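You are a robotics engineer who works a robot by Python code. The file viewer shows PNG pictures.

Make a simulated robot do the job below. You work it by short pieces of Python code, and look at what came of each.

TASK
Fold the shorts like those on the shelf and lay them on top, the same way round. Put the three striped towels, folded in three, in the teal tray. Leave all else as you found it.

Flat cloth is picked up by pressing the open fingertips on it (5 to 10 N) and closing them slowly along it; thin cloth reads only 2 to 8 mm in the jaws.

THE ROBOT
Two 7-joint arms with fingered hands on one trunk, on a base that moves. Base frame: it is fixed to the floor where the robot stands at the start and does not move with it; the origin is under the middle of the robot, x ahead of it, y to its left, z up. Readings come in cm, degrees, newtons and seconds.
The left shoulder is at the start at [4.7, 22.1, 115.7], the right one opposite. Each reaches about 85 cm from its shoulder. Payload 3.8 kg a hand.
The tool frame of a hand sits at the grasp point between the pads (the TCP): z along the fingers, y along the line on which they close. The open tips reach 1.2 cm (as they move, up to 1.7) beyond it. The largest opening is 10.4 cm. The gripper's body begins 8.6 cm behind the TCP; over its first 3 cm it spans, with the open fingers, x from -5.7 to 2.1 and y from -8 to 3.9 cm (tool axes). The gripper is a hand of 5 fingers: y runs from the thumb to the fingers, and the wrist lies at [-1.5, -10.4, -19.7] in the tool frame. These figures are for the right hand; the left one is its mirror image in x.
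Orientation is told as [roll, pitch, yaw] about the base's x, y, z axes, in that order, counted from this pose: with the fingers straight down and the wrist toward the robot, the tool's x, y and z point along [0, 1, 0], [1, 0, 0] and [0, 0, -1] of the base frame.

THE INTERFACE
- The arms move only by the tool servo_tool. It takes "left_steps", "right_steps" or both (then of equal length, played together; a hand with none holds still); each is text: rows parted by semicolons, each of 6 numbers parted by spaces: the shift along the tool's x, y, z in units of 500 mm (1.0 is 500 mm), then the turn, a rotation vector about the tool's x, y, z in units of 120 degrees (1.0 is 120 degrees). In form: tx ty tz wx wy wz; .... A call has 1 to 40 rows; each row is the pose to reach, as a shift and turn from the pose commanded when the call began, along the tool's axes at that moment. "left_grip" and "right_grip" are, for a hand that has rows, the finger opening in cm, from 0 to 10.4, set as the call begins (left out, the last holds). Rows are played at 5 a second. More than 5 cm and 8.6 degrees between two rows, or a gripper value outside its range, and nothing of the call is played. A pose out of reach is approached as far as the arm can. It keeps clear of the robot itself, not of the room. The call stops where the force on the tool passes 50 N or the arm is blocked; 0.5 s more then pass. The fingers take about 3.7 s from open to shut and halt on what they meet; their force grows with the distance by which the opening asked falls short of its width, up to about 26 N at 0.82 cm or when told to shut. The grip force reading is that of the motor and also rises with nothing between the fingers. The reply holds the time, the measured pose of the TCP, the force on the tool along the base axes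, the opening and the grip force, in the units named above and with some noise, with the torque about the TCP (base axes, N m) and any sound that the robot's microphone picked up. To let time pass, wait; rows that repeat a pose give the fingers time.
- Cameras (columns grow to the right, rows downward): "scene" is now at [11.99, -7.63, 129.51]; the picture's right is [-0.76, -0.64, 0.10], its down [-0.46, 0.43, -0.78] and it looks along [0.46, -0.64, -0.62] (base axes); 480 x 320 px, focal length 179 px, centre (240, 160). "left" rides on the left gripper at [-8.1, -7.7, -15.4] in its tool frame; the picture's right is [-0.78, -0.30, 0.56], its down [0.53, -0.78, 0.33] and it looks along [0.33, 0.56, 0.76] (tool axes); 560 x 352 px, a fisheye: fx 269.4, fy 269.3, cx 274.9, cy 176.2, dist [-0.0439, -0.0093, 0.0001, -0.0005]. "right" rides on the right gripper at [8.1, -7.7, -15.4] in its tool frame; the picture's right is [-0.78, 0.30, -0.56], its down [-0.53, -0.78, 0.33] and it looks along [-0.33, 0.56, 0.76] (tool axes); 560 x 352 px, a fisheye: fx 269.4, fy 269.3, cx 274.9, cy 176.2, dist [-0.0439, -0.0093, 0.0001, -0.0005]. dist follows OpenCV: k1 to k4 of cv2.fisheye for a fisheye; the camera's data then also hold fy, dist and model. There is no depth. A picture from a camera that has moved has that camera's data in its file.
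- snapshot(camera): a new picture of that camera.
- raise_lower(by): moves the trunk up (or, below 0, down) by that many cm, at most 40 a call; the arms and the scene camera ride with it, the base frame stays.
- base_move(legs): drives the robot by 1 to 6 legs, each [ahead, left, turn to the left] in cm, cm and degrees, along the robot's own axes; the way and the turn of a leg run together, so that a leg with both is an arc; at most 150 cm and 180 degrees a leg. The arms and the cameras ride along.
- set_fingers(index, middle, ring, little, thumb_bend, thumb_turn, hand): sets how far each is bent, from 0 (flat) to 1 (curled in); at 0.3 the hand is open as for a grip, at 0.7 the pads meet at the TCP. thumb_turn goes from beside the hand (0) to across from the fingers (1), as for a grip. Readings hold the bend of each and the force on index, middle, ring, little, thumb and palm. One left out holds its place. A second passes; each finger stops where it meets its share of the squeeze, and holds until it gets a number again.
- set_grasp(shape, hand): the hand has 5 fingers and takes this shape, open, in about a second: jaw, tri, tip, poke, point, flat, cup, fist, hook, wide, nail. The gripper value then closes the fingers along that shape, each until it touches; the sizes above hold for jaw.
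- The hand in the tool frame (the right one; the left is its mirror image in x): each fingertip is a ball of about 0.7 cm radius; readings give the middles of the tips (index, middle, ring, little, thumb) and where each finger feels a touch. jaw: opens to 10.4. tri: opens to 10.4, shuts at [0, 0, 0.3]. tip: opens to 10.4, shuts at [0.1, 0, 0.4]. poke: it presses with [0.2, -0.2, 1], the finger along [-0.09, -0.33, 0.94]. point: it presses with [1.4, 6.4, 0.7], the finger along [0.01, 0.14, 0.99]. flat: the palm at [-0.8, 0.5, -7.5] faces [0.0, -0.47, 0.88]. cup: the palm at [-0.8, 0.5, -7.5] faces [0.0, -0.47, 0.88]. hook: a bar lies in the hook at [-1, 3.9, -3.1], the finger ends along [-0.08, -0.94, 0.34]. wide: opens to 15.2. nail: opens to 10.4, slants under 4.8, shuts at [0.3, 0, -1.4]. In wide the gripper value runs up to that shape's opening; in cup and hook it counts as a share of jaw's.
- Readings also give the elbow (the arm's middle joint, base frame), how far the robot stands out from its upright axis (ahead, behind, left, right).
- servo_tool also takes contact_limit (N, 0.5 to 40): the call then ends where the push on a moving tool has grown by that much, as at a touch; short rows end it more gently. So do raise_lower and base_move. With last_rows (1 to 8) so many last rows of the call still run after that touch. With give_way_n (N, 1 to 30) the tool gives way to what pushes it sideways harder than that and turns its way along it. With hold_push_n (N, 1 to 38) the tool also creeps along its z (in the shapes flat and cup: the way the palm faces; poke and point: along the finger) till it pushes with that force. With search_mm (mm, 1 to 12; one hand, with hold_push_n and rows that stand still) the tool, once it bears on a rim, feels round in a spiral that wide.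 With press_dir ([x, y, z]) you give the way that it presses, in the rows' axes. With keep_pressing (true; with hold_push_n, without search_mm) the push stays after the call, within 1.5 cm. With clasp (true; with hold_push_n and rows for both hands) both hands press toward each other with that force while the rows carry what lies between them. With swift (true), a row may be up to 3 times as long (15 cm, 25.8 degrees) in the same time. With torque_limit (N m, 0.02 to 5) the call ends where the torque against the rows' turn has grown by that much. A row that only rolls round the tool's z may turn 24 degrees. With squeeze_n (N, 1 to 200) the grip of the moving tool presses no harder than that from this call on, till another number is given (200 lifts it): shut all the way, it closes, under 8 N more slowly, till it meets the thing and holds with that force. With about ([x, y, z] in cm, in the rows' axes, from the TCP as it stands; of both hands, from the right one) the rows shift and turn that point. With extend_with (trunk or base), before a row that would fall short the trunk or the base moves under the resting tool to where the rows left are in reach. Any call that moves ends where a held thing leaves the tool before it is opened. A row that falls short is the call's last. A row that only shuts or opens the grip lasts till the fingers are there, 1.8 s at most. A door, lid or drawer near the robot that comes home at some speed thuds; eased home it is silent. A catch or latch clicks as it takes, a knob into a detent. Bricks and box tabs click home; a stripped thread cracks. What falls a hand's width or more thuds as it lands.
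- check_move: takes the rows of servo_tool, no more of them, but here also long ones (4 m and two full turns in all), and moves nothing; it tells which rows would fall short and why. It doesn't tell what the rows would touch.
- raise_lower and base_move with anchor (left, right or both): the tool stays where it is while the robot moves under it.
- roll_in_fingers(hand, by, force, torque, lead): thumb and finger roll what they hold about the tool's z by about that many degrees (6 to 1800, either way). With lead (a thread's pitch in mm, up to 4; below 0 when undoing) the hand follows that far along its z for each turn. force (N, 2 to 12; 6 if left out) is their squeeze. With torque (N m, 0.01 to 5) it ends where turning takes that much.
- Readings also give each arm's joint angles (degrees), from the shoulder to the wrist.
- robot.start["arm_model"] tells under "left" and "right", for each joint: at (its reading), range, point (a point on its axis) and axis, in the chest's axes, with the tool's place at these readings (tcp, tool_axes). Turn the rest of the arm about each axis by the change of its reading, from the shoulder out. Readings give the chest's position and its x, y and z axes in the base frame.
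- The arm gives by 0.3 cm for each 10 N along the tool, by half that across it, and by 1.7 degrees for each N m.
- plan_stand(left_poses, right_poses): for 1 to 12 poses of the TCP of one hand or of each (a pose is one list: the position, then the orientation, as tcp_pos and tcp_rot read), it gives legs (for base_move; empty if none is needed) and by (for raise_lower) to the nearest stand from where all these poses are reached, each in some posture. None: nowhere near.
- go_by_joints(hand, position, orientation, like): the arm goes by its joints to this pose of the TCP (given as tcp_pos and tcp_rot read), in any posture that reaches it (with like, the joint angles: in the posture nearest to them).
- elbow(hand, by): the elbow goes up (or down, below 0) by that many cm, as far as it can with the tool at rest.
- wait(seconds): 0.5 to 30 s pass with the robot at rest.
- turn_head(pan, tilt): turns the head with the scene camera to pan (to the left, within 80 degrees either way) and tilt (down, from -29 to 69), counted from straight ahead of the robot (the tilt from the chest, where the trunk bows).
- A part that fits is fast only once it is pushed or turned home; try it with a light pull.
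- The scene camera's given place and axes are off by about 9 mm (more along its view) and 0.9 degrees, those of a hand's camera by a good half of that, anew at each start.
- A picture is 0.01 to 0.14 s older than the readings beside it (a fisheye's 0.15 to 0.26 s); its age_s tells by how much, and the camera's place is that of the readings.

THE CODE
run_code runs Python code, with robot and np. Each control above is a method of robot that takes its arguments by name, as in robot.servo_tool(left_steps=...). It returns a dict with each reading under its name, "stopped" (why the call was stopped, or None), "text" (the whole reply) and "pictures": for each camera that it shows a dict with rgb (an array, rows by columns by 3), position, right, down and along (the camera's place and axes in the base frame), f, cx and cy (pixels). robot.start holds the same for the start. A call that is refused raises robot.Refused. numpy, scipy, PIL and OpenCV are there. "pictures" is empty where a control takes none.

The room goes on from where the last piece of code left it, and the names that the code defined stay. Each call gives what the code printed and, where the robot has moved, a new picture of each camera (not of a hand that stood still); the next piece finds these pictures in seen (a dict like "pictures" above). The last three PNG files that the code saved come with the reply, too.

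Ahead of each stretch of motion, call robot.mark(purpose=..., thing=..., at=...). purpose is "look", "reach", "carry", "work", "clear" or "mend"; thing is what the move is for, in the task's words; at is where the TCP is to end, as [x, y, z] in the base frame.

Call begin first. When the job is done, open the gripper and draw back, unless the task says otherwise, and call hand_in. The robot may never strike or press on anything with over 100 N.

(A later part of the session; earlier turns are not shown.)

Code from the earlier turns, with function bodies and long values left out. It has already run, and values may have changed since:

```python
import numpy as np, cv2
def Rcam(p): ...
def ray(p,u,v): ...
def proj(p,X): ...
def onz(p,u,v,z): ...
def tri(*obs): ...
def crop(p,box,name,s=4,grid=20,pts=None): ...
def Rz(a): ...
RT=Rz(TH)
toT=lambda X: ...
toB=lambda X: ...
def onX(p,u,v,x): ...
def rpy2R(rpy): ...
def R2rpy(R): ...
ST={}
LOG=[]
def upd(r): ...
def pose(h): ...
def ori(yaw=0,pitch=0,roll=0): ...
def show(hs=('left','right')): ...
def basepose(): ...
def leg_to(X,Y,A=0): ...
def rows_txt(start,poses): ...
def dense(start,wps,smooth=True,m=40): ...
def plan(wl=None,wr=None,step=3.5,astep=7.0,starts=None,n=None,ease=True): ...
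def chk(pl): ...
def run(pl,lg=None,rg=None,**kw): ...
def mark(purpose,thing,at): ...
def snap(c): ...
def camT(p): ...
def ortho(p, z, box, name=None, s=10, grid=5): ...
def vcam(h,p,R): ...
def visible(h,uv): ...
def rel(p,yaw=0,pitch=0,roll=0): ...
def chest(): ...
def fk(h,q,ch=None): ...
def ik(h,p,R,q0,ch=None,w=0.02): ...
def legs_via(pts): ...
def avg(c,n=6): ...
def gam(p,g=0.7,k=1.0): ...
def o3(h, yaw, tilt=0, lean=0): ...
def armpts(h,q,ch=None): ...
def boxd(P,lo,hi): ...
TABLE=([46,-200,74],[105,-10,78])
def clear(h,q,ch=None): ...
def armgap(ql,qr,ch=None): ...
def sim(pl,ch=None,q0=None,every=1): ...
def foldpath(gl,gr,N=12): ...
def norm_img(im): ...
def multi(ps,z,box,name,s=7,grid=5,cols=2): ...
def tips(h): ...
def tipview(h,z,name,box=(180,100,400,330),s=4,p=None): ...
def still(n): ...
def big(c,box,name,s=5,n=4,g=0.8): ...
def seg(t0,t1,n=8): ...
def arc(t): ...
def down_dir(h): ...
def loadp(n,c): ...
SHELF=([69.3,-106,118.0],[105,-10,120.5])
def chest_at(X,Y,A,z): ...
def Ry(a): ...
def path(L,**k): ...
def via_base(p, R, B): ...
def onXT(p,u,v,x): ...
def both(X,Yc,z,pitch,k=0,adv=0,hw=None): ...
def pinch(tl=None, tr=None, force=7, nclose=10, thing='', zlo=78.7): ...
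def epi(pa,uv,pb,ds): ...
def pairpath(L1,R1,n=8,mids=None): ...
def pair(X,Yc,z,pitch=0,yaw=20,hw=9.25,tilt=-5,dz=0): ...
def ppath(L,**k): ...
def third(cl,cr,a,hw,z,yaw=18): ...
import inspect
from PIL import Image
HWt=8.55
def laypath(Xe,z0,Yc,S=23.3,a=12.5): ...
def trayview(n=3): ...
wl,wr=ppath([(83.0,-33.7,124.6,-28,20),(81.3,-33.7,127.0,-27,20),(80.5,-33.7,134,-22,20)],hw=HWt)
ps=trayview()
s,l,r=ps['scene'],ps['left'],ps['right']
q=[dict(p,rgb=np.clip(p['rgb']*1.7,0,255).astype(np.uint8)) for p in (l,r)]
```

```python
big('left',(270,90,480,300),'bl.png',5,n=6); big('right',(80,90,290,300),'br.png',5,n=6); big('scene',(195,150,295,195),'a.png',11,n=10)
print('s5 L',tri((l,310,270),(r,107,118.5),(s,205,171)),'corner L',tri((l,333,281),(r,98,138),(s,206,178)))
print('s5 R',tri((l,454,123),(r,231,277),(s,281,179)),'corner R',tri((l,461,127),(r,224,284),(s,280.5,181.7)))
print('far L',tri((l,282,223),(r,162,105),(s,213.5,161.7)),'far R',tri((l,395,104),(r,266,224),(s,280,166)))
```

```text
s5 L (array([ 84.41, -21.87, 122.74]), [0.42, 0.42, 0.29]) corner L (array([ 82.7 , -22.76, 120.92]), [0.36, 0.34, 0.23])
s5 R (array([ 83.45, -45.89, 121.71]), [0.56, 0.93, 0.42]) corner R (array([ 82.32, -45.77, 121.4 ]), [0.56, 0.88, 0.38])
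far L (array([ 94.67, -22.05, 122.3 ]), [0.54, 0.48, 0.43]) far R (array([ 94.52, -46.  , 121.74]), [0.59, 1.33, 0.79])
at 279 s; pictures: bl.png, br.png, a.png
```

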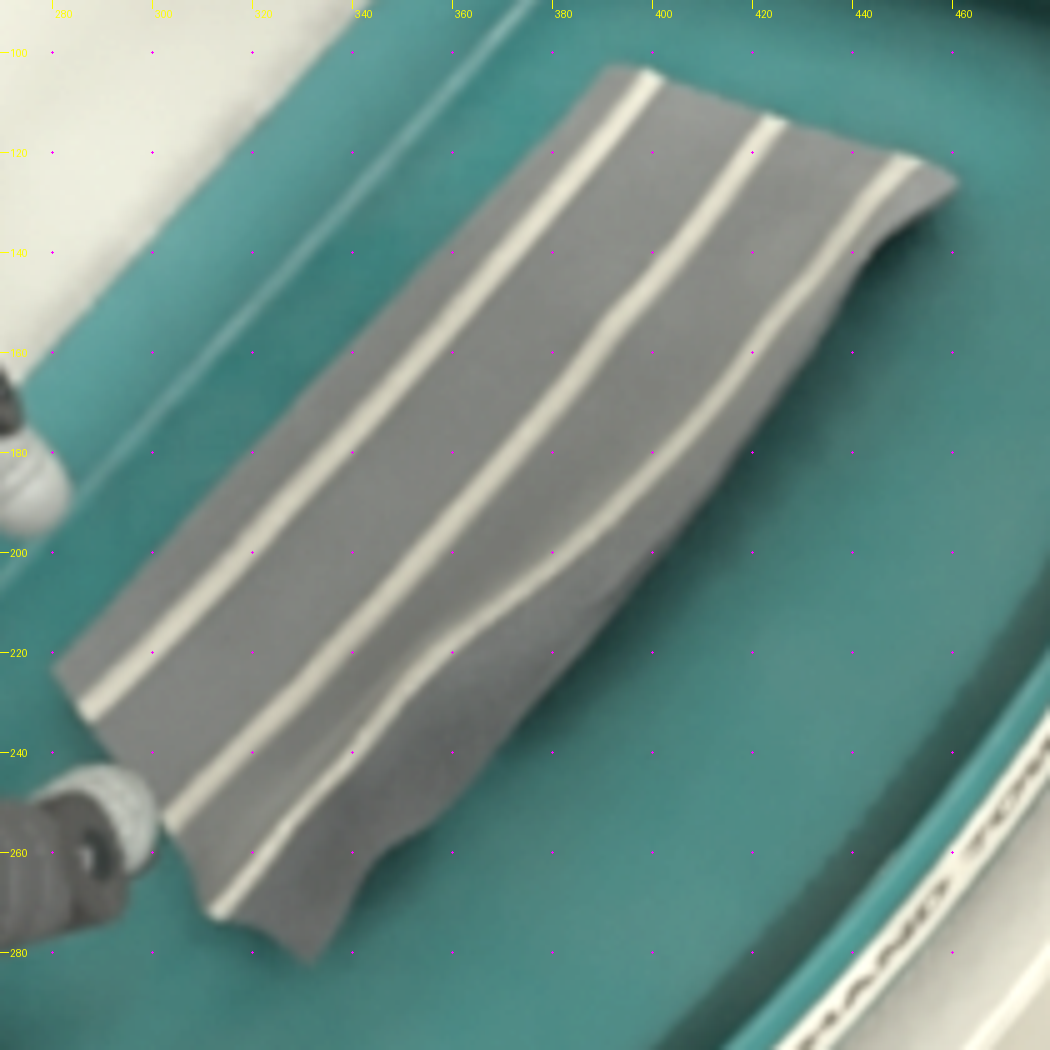

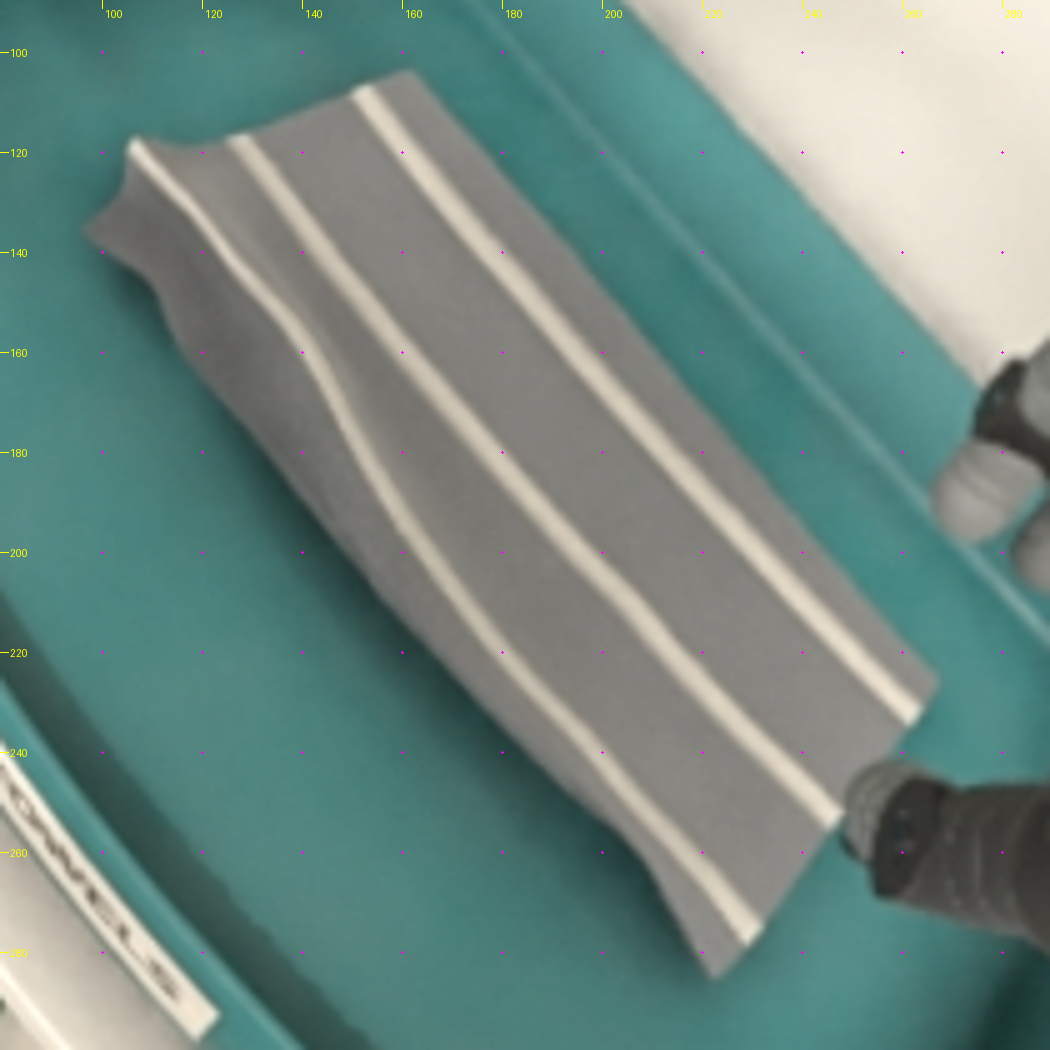

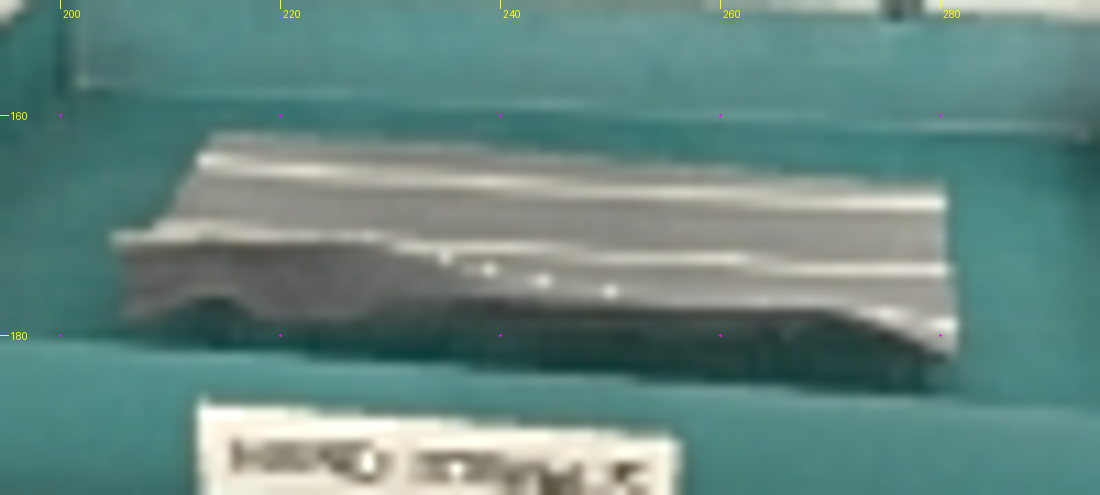

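```python
for e in LOG:
    if e.get('clock',0)>150 and e.get('clock',0)<243 and 'left_tcp_pos' in e:
        try:
            print(e['clock'],'ch',np.round(toT(e['chest position']),1),'L',np.round(toT(e['left_tcp_pos']),0),np.round(R2rpy(RT.T@rpy2R(e['left_tcp_rot']))),e['left_opening'],'R',np.round(toT(e['right_tcp_pos']),0),np.round(R2rpy(RT.T@rpy2R(e['right_tcp_rot']))),e['right_opening'],e['stopped'] and e['stopped'][:20])
        except Exception as ex: print(ex)
```

```text
150.3 ch [ 14.4 -79.  137.4] L [ 64. -64. 127.] [ 13. -55. -22.] 3.69 R [ 63. -89. 128.] [-12. -55.  21.] 3.98 None
153.3 ch [ 14.3 -79.  137.4] L [ 58. -55. 104.] [ -0.  -0. -10.] 4.95 R [  58. -101.  104.] [ 0.  0. 25.] 4.96 None
156.5 ch [ 17.6 -41.9 137.4] L [ 61. -18. 104.] [ -0.  -0. -10.] 4.95 R [ 61. -64. 104.] [ 0.  0. 25.] 4.96 None
158.2 ch [ 18.4 -42.  128.4] L [ 61. -18.  95.] [ -0.  -0. -10.] 4.95 R [ 61. -64.  95.] [ 0.  0. 25.] 4.96 None
159.4 ch [ 18.4 -42.  128.4] L [ 61. -18.  95.] [ -0.  -0. -10.] 4.95 R [ 61. -64.  95.] [ 0.  0. 25.] 4.96 None
162.2 ch [ 18.4 -42.  128.4] L [ 51. -15.  83.] [ 0. -1. 78.] 4.62 R [ 61. -64.  95.] [ 0.  0. 25.] 4.96 None
164.9 ch [ 18.4 -42.  128.4] L [ 51. -15.  79.] [ 0. -1. 78.] 4.62 R [ 61. -64.  95.] [ 0.  0. 25.] 4.96 stopped in row 10 (l
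165.7 ch [ 18.3 -42.1 128.4] L [ 51. -15.  79.] [ 0. -1. 78.] 4.57 R [ 61. -64.  95.] [ 0.  0. 25.] 4.96 None
170.0 ch [ 18.3 -42.1 128.4] L [ 51. -15.  79.] [ 0. -1. 78.] 0.0 R [ 61. -64.  95.] [ 0.  0. 25.] 4.96 None
171.8 ch [ 18.4 -42.  128.4] L [ 51. -17.  85.] [ 0. -1. 78.] 0.0 R [ 61. -64.  95.] [ 0.  0. 25.] 4.96 None
177.1 ch [ 18.4 -42.  128.4] L [ 61. -49. 131.] [ 17. -23. -38.] 0.0 R [ 58. -78. 101.] [45.  0. 10.] 6.97 None
183.8 ch [ 18.4 -42.1 128.4] L [ 61. -49. 131.] [ 17. -23. -38.] 0.0 R [ 58. -78. 101.] [45.  0. 10.] 6.97 None
188.9 ch [ 18.4 -42.1 128.5] L [ 52. -42. 124.] [  17.  -22. -123.] 0.0 R [ 58. -70. 105.] [70. -0.  5.] 6.97 None
191.5 ch [ 18.4 -42.  128.5] L [ 52. -42. 124.] [  17.  -22. -123.] 0.0 R [ 58. -70. 105.] [70. -0.  5.] 6.97 None
195.1 ch [ 18.4 -42.  128.5] L [ 48. -42. 121.] [  17.  -22. -141.] 0.0 R [ 56. -55. 110.] [45.  0. 42.] 5.97 None
197.2 ch [ 18.4 -42.  128.5] L [ 48. -42. 121.] [  17.  -22. -141.] 0.0 R [ 56. -55. 110.] [45.  0. 42.] 5.97 None
199.5 ch [ 18.4 -42.  128.5] L [ 48. -42. 121.] [  17.  -22. -141.] 0.0 R [ 51. -50. 106.] [45.  0. 42.] 6.72 None
203.4 ch [ 18.4 -42.  128.5] L [ 48. -42. 121.] [  17.  -22. -141.] 0.0 R [ 51. -50. 106.] [45.  0. 42.] 0.0 None
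212.3 ch [ 18.4 -42.1 128.5] L [ 59. -43. 116.] [ -5.   0. -20.] 0.0 R [ 59. -61. 116.] [ 5.  0. 20.] 0.0 None
219.0 ch [ 18.4 -42.  128.4] L [ 85. -40.  81.] [  0. -14. -21.] 0.0 R [ 85. -59.  81.] [ -0. -14.  21.] 0.0 None
221.2 ch [ 18.4 -42.  128.4] L [ 85. -41.  81.] [  0. -14. -21.] 5.85 R [ 85. -59.  81.] [ -0. -14.  21.] 5.71 None
223.7 ch [ 18.4 -42.  128.4] L [ 68. -43.  83.] [-5. -1. -9.] 5.85 R [ 71. -61.  84.] [ 5. -1. 27.] 5.71 None
226.4 ch [ 18.4 -42.  128.4] L [ 68. -43.  79.] [ -5.  -1. -11.] 5.88 R [ 72. -60.  80.] [ 5. -1. 29.] 5.95 stopped in row 10 (l
227.5 ch [ 18.2 -42.  128.4] L [ 68. -43.  79.] [ -5.  -1. -11.] 5.83 R [ 72. -60.  79.] [ 5. -2. 29.] 5.73 None
232.6 ch [ 18.2 -42.  128.4] L [ 68. -43.  79.] [ -5.  -1. -11.] 0.0 R [ 72. -60.  80.] [ 5. -2. 29.] 0.0 None
234.4 ch [ 18.4 -42.1 128.4] L [ 67. -43.  86.] [ -5.  -1. -11.] 0.0 R [ 71. -60.  86.] [ 5. -1. 29.] 0.0 None
239.9 ch [ 18.4 -42.  128.2] L [ 74. -26. 152.] [  8. -33. -24.] 0.0 R [ 74. -43. 152.] [ -8. -33.  24.] 0.0 None
241.4 ch [ 18.4 -42.  128.2] L [ 74. -26. 152.] [  8. -33. -24.] 0.0 R [ 74. -43. 152.] [ -8. -33.  24.] 0.0 None
at 279 s; pictures: none, as the robot has not moved
```

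```python
robot.mark(purpose='look',thing='green striped towel',at=[round(float(v),1) for v in ST['left_tcp_pos']])
upd(robot.turn_head(pan=8,tilt=45))
p=avg('scene',8); PS0=p
q=dict(p,rgb=np.clip(p['rgb']*1.5,0,255).astype(np.uint8))
ortho(q,78.6,(58,104,-45,-5),'o.png',20,2)
u,v=proj(p,np.array([82,-22,79.])); print(u,v)
crop(q,(int(u)-60,int(v)-50,int(u)+60,int(v)+50),'a.png',9,10)
```

```text
214.91730249570864 168.41599875791286
at 280 s; pictures: scene, o.png, a.png
```

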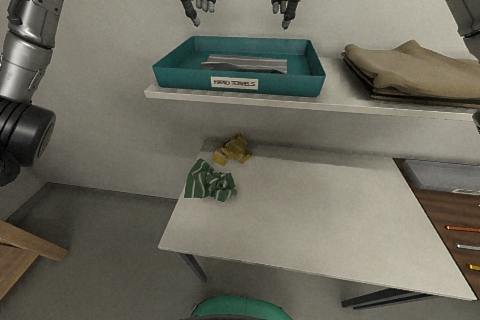

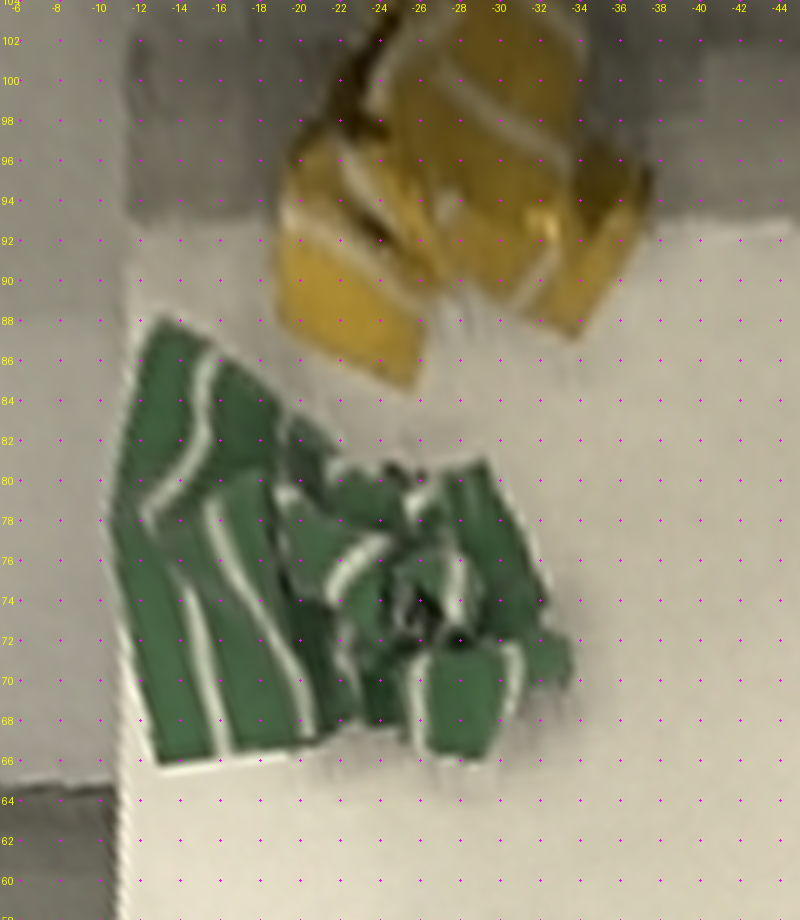

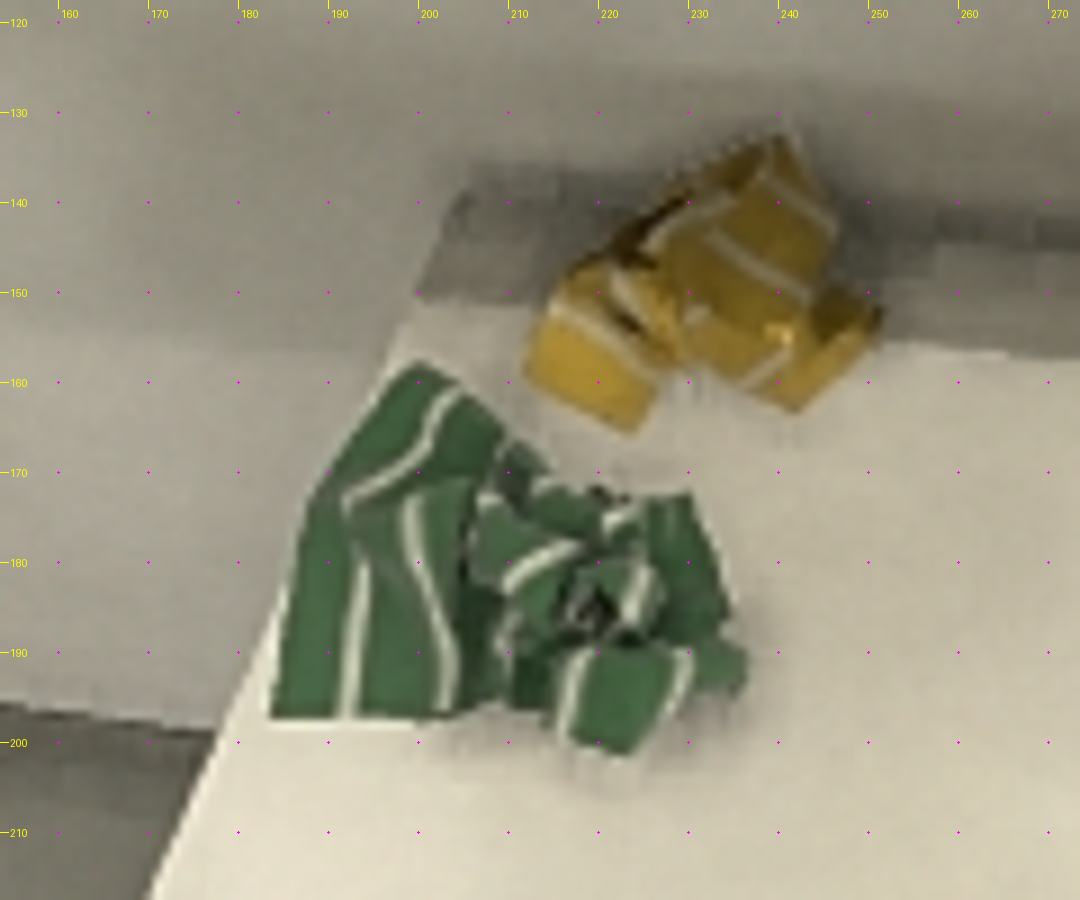

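```python
print(SHELF,TABLE, fk('left',ST['left_joint angles'])[2][1])
RgL=o3('left',84,0,1)
wl=[([72,-24,136],Ry(-10)@o3('left',-10,0)),([62.5,-22,131],o3('left',0,0)),([61,-19,108],o3('left',35,0)),([62.5,-17.5,92],o3('left',68,0)),([68.4,-16.2,83.3],RgL)]
wr=[([72,-46,136],Ry(-10)@o3('right',15,-5)),([62.5,-54,131],o3('right',12,-12)),([59.5,-66,116],o3('right',10,-28)),([58.5,-72,107],o3('right',10,-40)),([58,-74,104],o3('right',10,-45))]
pl=plan(wl,wr,step=4.0,astep=8); chk(pl); sim(pl,every=2)
```

```text
([69.3, -106, 118.0], [105, -10, 120.5]) ([46, -200, 74], [105, -10, 78]) [ 22.39 -19.91 128.4 ]
every row is in reach
left fingertips at the last pose, as now bent (base frame): [[60.9, -35.6, 82.9], [59.3, -34.9, 82.9], [57.8, -34.1, 83.4], [56.5, -33.4, 84.6], [58.2, -40.0, 83.0]]
right fingertips at the last pose, as now bent (base frame): [[33.3, -88.6, 104.3], [33.2, -89.8, 103.1], [33.0, -91.2, 102.2], [32.8, -93.2, 102.0], [28.1, -88.3, 104.0]]
0  | l [ 79 -25 134] e0.0 q[ 80  36 -35  94  54 -87  18] el[ 47  -4 126] c[13.2 42.1 20.1] | r [ 79 -43 135] e0.0 q[ 90  19 -50  87  48 -85  33] el[ 51 -72 129] c[13.4 45.2 20.1] gap 4.9
2  | l [ 72 -24 136] e0.0 q[  85   37  -35  101   57 -106   30] el[ 47  -4 128] c[14.8 44.4 26.7] | r [ 72 -46 136] e0.0 q[  92   23  -46   95   57 -101   40] el[ 50 -73 131] c[14.7 46.1 26.6] gap 6.0
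4  | l [ 66 -23 133] e0.0 q[  81   42  -33  111   61 -114   41] el[ 45  -2 127] c[12.  43.3 31.9] | r [ 66 -51 133] e0.0 q[  84   32  -38  108   66 -106   47] el[ 48 -78 127] c[11.8 43.2 31.7] gap 11.6
6  | l [ 62 -22 129] e0.0 q[  79   51  -36  121   68 -115   54] el[ 42   2 126] c[ 9.  43.8 35.9] | r [ 62 -55 130] e0.0 q[  72   42  -29  119   74 -106   51] el[ 44 -83 123] c[ 9.3 39.5 35.7] gap 17.3
8  | l [ 62 -21 121] e0.0 q[  68   57  -40  130   60 -112   67] el[ 40   3 124] c[ 3.9 41.9 36.6] | r [ 61 -59 125] e0.0 q[ 53  53 -17 126  78 -97  47] el[ 38 -87 119] c[ 5.6 36.1 36.6] gap 22.8
10  | l [ 61 -20 114] e0.0 q[  59   60  -46  135   49 -110   80] el[ 37   4 121] c[ 3.8 40.3 37.4] | r [ 60 -63 120] e0.0 q[ 27  57   3 129  80 -89  39] el[ 32 -89 115] c[ 4.  33.9 37.6] gap 29.0
12  | l [ 61 -19 106] e0.0 q[  51   59  -53  133   38 -110   94] el[ 37   4 119] c[ 5.7 33.  37.9] | r [ 59 -67 115] e0.0 q[  7  49  19 128  80 -88  28] el[ 27 -87 110] c[ 4.8 31.6 38.4] gap 32.2
14  | l [ 62 -18  99] e0.0 q[  45   53  -59  124   28 -112  107] el[ 37   2 115] c[ 3.7 25.5 36.5] | r [ 59 -70 111] e0.0 q[ -2  42  26 123  82 -86  18] el[ 24 -85 108] c[ 5.5 31.  38.9] gap 32.2
16  | l [ 63 -17  91] e0.0 q[  41   46  -62  111   23 -111  119] el[ 38  -1 112] c[ 7.9 18.2 32.6] | r [ 58 -72 107] e0.0 q[ -7  37  30 117  85 -86   9] el[ 22 -83 106] c[ 7.2 29.1 39.3] gap 32.2
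18  | l [ 67 -16  85] e0.0 q[  42   35  -62   88   20 -106  124] el[ 40  -5 110] c[ 8.1 11.9 26.4] | r [ 58 -74 105] e0.0 q[ -8  35  31 112  87 -86   4] el[ 21 -82 105] c[ 9.  27.8 39.6] gap 32.2
19  | l [ 68 -16  83] e0.0 q[  42   32  -62   82   20 -104  125] el[ 41  -7 109] c[ 9.  10.3 24.9] | r [ 58 -74 104] e0.0 q[ -8  35  31 111  88 -86   3] el[ 21 -82 105] c[ 9.5 27.2 39.7] gap 32.2
at 280 s; pictures: scene
```

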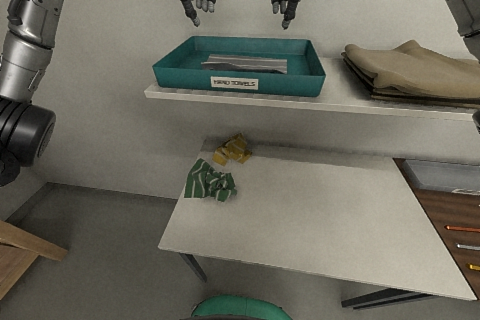

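```python
mark('reach','green striped towel',wl[-1][0])
run(pl,lg=4.6,rg=6.8); show()
pL=avg('left',4); pS=avg('scene',4)
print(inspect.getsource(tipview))
tipview('left',78.4,'t.png',(60,92,-36,-6),24,dict(pL,rgb=np.clip(pL['rgb']*1.4,0,255).astype(np.uint8)))
Image.fromarray(np.clip(pL['rgb']*1.4,0,255).astype(np.uint8)).resize((1120,704),Image.LANCZOS).save('left_n.png')
```

```text
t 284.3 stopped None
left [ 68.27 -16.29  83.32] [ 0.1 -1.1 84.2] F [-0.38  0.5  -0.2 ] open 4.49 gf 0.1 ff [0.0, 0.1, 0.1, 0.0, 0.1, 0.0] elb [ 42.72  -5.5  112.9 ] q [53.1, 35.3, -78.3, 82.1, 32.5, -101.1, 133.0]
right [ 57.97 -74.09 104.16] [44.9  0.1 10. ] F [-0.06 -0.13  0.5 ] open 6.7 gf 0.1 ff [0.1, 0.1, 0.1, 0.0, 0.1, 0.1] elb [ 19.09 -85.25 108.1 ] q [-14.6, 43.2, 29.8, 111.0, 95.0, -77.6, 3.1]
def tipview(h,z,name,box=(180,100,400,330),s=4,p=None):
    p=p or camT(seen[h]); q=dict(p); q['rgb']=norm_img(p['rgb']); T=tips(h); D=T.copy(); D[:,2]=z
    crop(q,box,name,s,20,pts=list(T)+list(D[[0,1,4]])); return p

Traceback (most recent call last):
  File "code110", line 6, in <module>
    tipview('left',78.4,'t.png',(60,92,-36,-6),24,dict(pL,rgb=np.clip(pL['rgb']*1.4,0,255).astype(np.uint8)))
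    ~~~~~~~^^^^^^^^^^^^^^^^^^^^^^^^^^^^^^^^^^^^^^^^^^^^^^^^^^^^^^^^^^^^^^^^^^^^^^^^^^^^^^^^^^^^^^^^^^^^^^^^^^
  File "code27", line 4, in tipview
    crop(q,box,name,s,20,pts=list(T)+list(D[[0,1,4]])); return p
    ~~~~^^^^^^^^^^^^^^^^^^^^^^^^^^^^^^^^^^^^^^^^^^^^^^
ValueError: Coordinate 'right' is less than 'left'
at 284 s; pictures: scene, right, left
```

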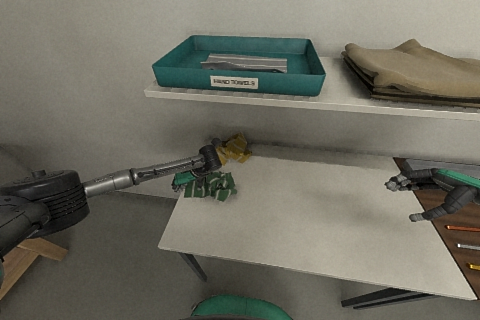

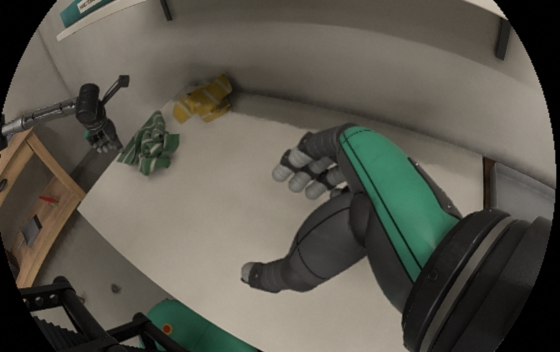

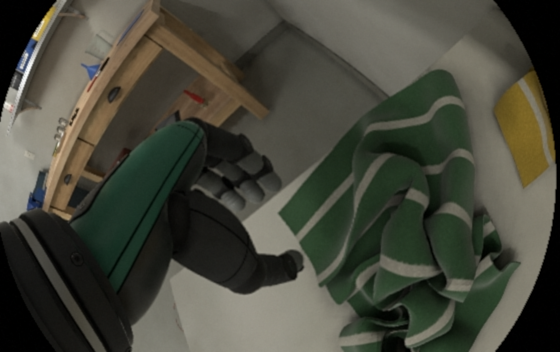

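```python
tipview('left',78.4,'t.png',(200,130,420,330),5,pL)
q=dict(pL,rgb=np.clip(pL['rgb']*1.5,0,255).astype(np.uint8))
ortho(q,78.4,(60,92,-36,-6),'o.png',28,2)
crop(q,(330,40,540,250),'b.png',5,20)
print(tips('left'), onz(pL,279.5,213,78.3), tri((pL,279.5,213),(PS0,183.5,197)))
```

```text
[[ 69.2  -13.36  83.04]
 [ 67.54 -13.18  82.97]
 [ 65.76 -12.91  83.46]
 [ 64.34 -12.77  84.58]
 [ 67.93 -19.43  83.01]] [ 66.88 -12.73  78.3 ] (array([ 66.52, -12.28,  77.46]), [0.06, 0.06])
at 284 s; pictures: t.png, o.png, b.png
```

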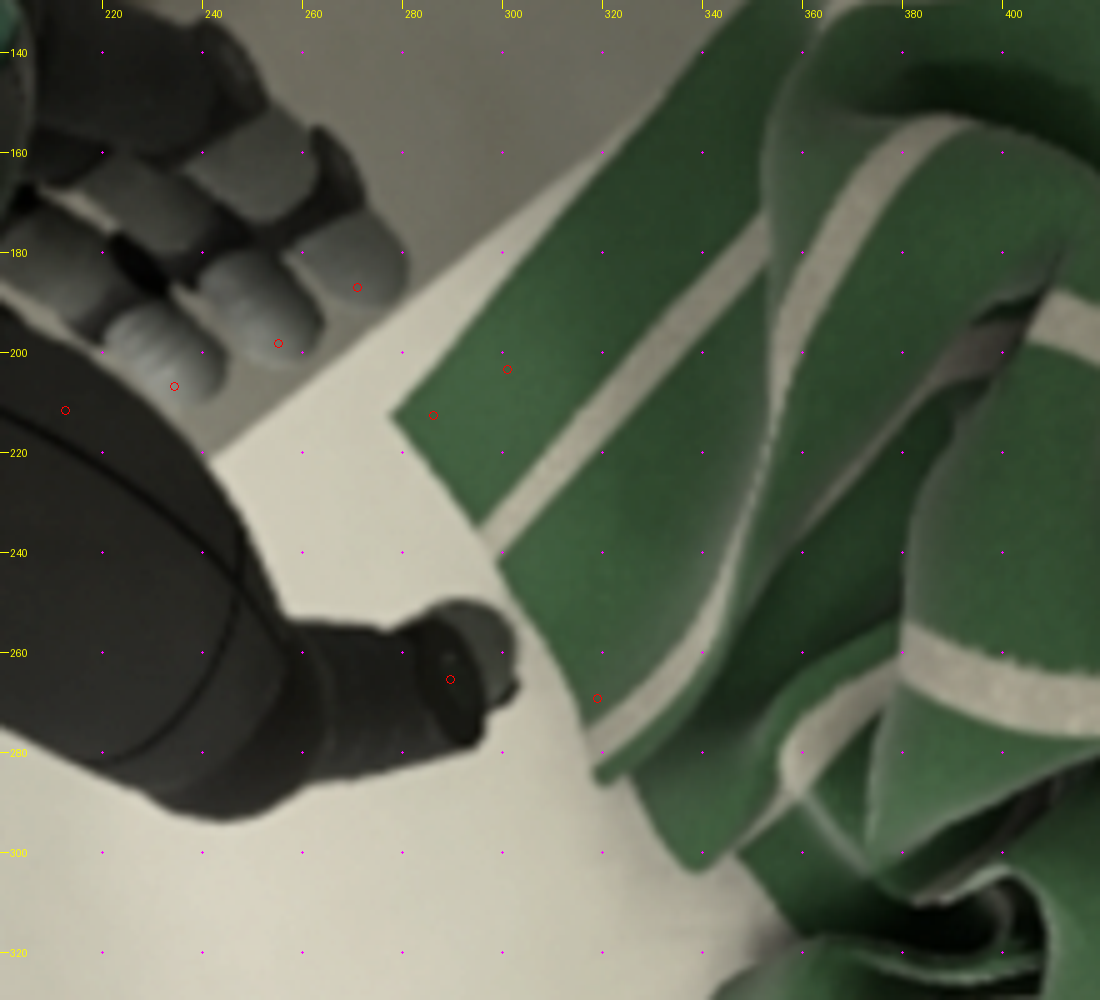

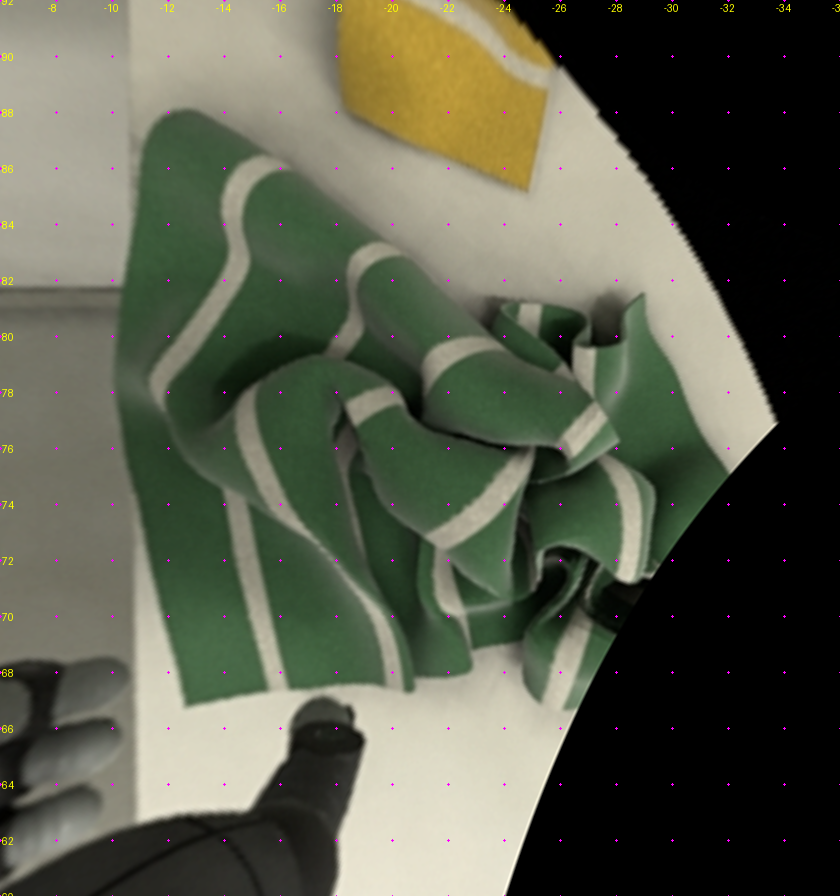

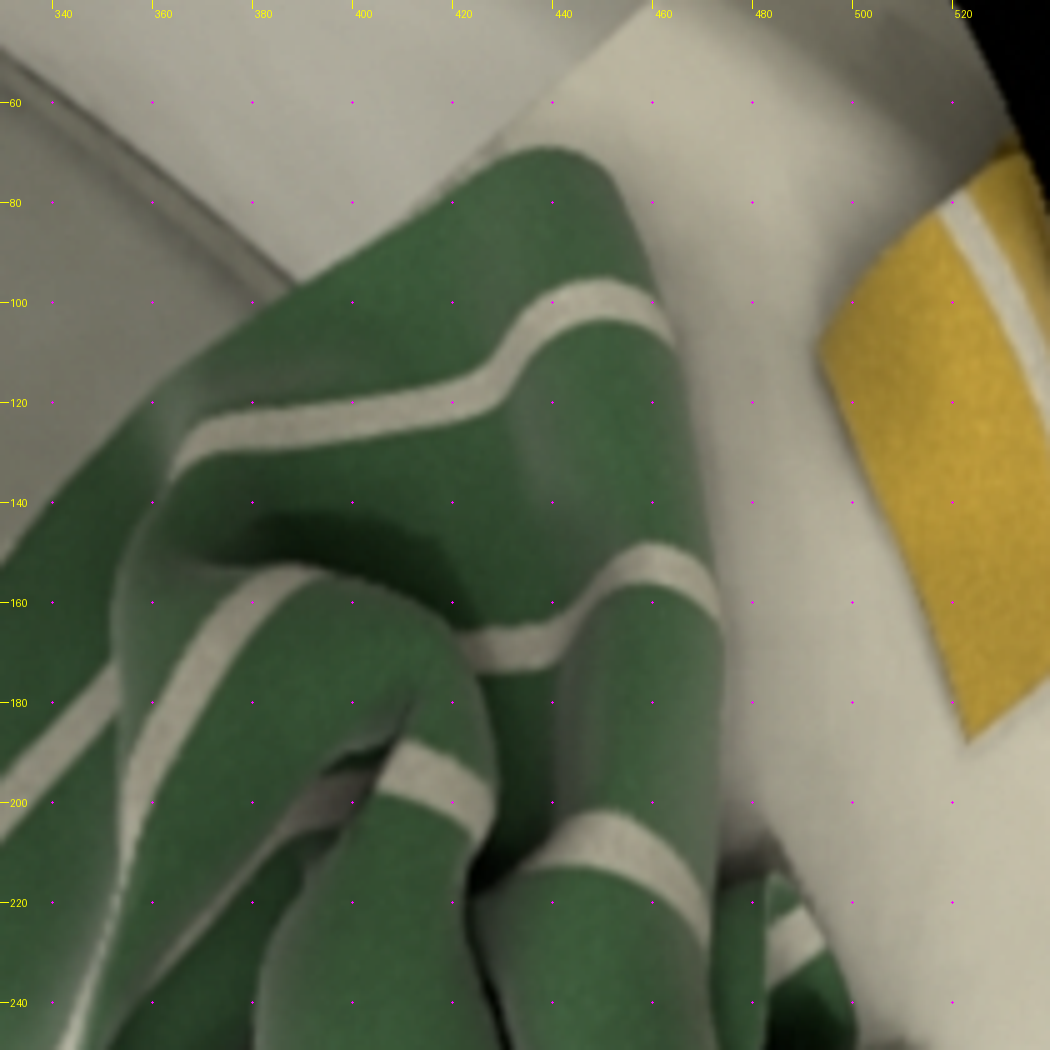

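```python
pinch(tl=((69.4,-16.1),o3('left',85,0,1)),force=7,nclose=10,thing='green striped towel')
p0,R_=pose('left')
wl=[(p0+[-0.8,-0.5,2.5],R_),(p0+[-3.5,-1.5,6],R_)]; mark('carry','green striped towel',wl[-1][0])
run(plan(wl=wl,step=1.2)); show(['left'])
pL=avg('left',3); Image.fromarray(np.clip(pL['rgb']*1.4,0,255).astype(np.uint8)).resize((1120,704),Image.LANCZOS).save('left_n.png')
big('right',(60,70,240,200),'b.png',6)
```

```text
t 287.9 stopped None
left [ 69.41 -16.14  79.24] [ 0.  -0.8 84.6] F [-1.24  0.21  5.4 ] open 4.69 gf 0.0 ff [0.0, 0.0, 0.0, 0.0, 0.0, 0.1] elb [ 43.1   -7.81 111.4 ] q [51.0, 30.3, -78.5, 71.4, 30.3, -94.7, 131.7]
t 292.4 stopped None
left [ 69.38 -16.14  79.14] [-0.  -0.8 85. ] F [-1.71  0.68  7.8 ] open 0.0 gf 25.8 ff [0.0, 0.1, 0.1, 0.0, 0.0, 0.1] elb [ 43.1   -7.9  111.29] q [50.9, 30.1, -78.3, 71.0, 30.3, -94.9, 132.0]
t 294.5 stopped None
left [ 65.86 -17.62  84.81] [ 0.  -0.8 85.1] F [-0.36  0.72  0.2 ] open 0.0 gf 3.2 ff [0.1, 0.1, 0.0, 0.0, 0.0, 0.0] elb [ 41.79  -4.65 112.4 ] q [50.5, 37.1, -75.5, 89.8, 31.8, -106.4, 135.8]
at 294 s; pictures: scene, left, left_n.png, b.png
```

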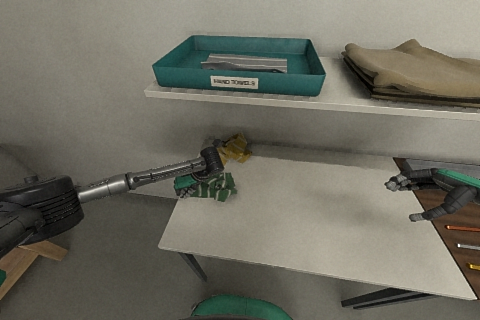

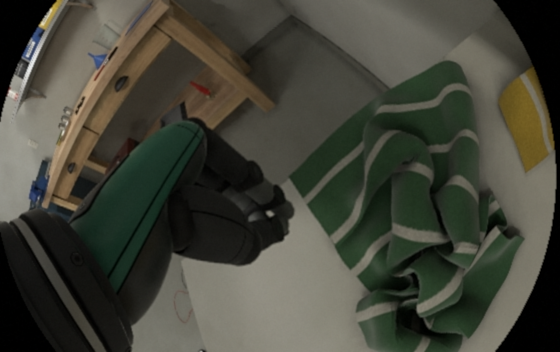

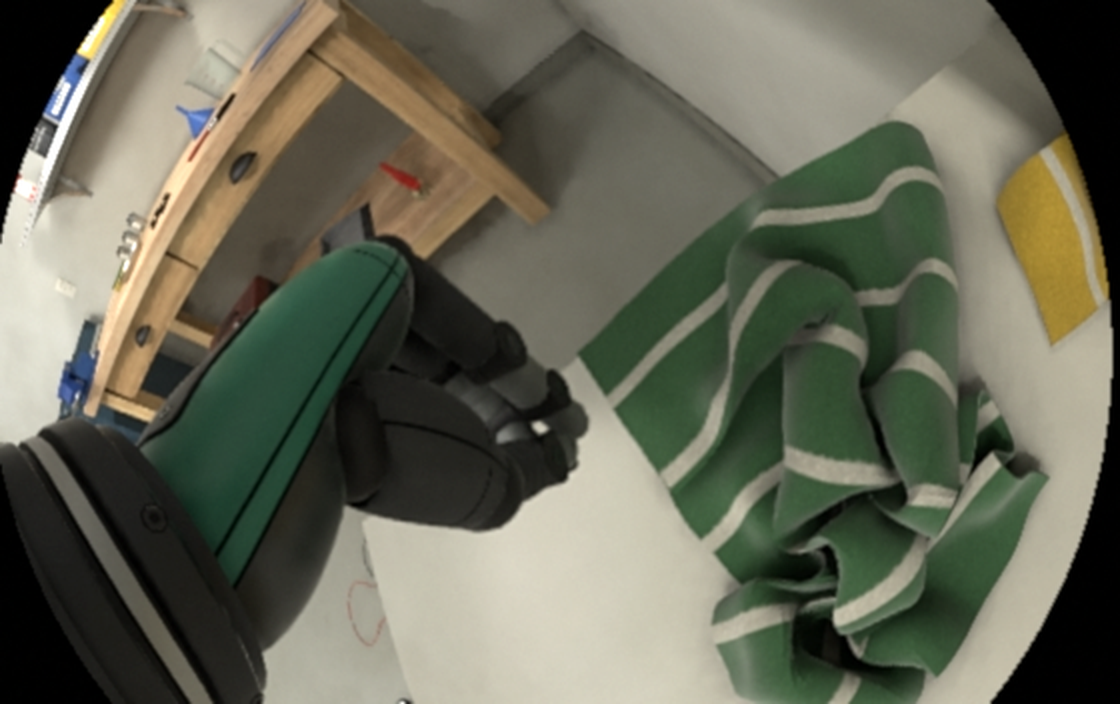

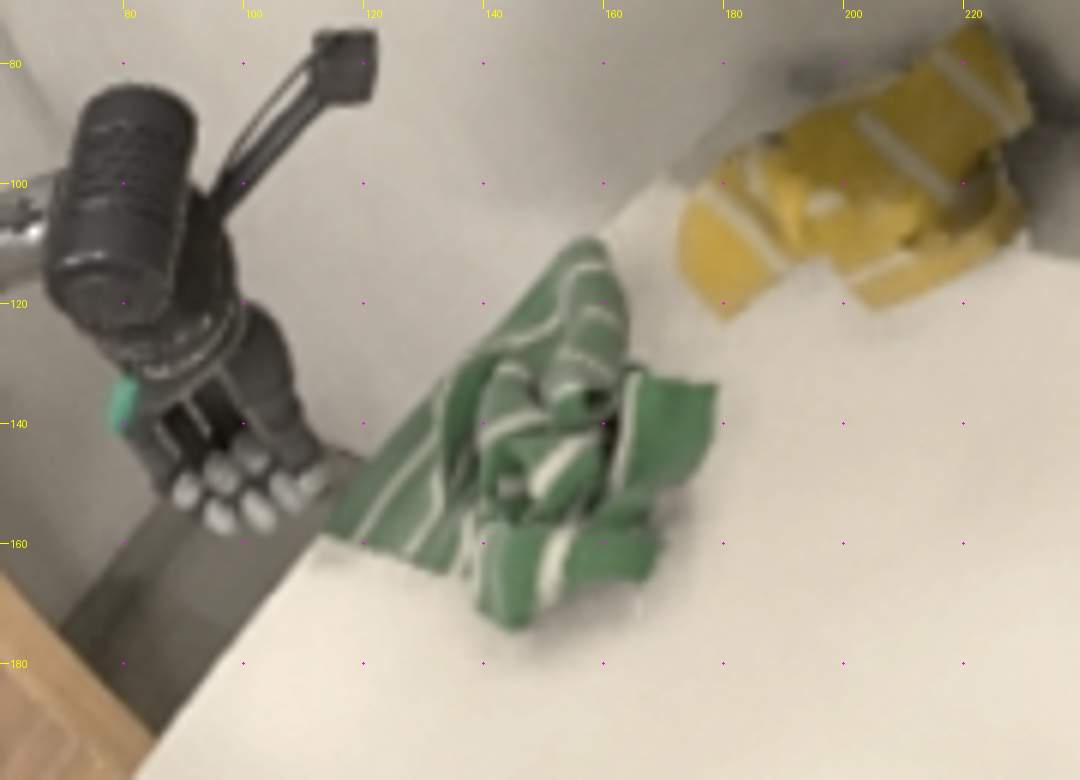

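```python
pL=avg('left',4); q=dict(pL,rgb=np.clip(pL['rgb']*1.5,0,255).astype(np.uint8))
ortho(q,78.3,(60,92,-36,-6),'o.png',28,2)
print(tips('left'),pose('left')[0], ST['left_finger bends'] if 'left_finger bends' in ST else [k for k in ST if 'left' in k])
for e in LOG[-4:]: print(e['clock'],toT(e['left_tcp_pos']),e['left_finger forces'],[ (k,e[k]) for k in e if 'left' in k and ('touch' in k or 'tip' in k)])
for e in LOG:
    if 164<e.get('clock',0)<172: print(e['clock'],toT(e['left_tcp_pos']),toT(e['left_ft_force']),e['left_finger forces'],[ (k,e[k]) for k in e if 'left' in k and ('touch' in k or 'tip' in k)])
```

```text
[[ 66.58 -17.15  84.36]
 [ 64.7  -17.38  84.39]
 [ 63.14 -16.87  84.93]
 [ 61.59 -16.66  86.02]
 [ 65.75 -17.99  84.55]] [ 65.86 -17.62  84.81] ['left_tcp_pos', 'left_tcp_rot', 'left_ft_force', 'left_wrist_torque', 'left_opening', 'left_grip_force', 'left_shape', 'left_bend', 'left_finger forces', 'left_fingertips', 'left_joint angles', 'left_elbow', 'trunk travel left (down, up)', "left joints allow a turn about the tool's z of", 'left_mean force', 'stopped in row 8 (left hand)', 'left_still pressing with', 'left hand out of reach, approached as far as the arm can', 'stopped in row 10 (left hand)']
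287.0 [ 69.41 -16.16  79.36] [0.0, 0.0, 0.1, 0.0, 0.1, 0.0] [('left_fingertips', [[-0.63, 3.0, 0.34], [1.04, 3.01, 0.41], [2.84, 3.11, -0.08], [4.27, 3.13, -1.19], [0.02, -3.16, 0.25]])]
287.9 [ 69.41 -16.14  79.24] [0.0, 0.0, 0.0, 0.0, 0.0, 0.1] [('left_fingertips', [[-0.63, 3.0, 0.34], [1.04, 3.01, 0.41], [2.84, 3.11, -0.08], [4.27, 3.13, -1.19], [0.01, -3.15, 0.25]])]
292.4 [ 69.38 -16.14  79.14] [0.0, 0.1, 0.1, 0.0, 0.0, 0.1] [('left_fingertips', [[-0.58, 0.34, 0.39], [1.15, -0.24, 0.3], [2.83, 0.03, -0.05], [4.34, 0.19, -1.18], [0.12, -0.14, 0.17]])]
294.5 [ 65.86 -17.62  84.81] [0.1, 0.1, 0.0, 0.0, 0.0, 0.0] [('left_fingertips', [[-0.67, 0.52, 0.46], [1.18, 0.13, 0.42], [2.78, 0.51, -0.11], [4.34, 0.6, -1.2], [0.08, -0.39, 0.25]])]
164.9 [ 50.85 -15.17  79.14] [0.12 0.57 1.5 ] [0.1, 0.0, 0.1, 0.0, 0.0, 0.0] [('left_fingertips', [[-0.59, 2.99, 0.42], [1.08, 3.04, 0.42], [2.68, 3.01, -0.01], [4.25, 3.26, -1.14], [0.02, -3.14, 0.28]])]
165.7 [ 50.89 -15.14  79.15] [-0.61  0.53  9.5 ] [0.0, 0.1, 0.0, 0.0, 0.0, 0.1] [('left_fingertips', [[-0.59, 2.99, 0.42], [1.08, 3.04, 0.42], [2.68, 3.01, -0.01], [4.25, 3.26, -1.14], [0.07, -3.12, 0.34]])]
170.0 [ 50.86 -15.14  79.15] [-0.51  0.25  5.4 ] [0.1, 0.0, 0.0, 0.1, 0.0, 0.1] [('left_fingertips', [[-0.65, 0.44, 0.47], [1.32, 0.01, 0.38], [2.77, -0.16, 0.09], [4.19, 0.13, -1.19], [-0.14, -0.59, 0.4]])]
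171.8 [ 51.3  -17.15  84.9 ] [-0.07  0.19 -0.3 ] [0.0, 0.1, 0.1, 0.1, 0.0, 0.0] [('left_fingertips', [[-0.62, 0.58, 0.54], [1.32, 0.01, 0.38], [2.77, -0.16, 0.09], [4.19, 0.13, -1.19], [-0.18, -0.43, 0.43]])]
at 294 s; pictures: o.png
```

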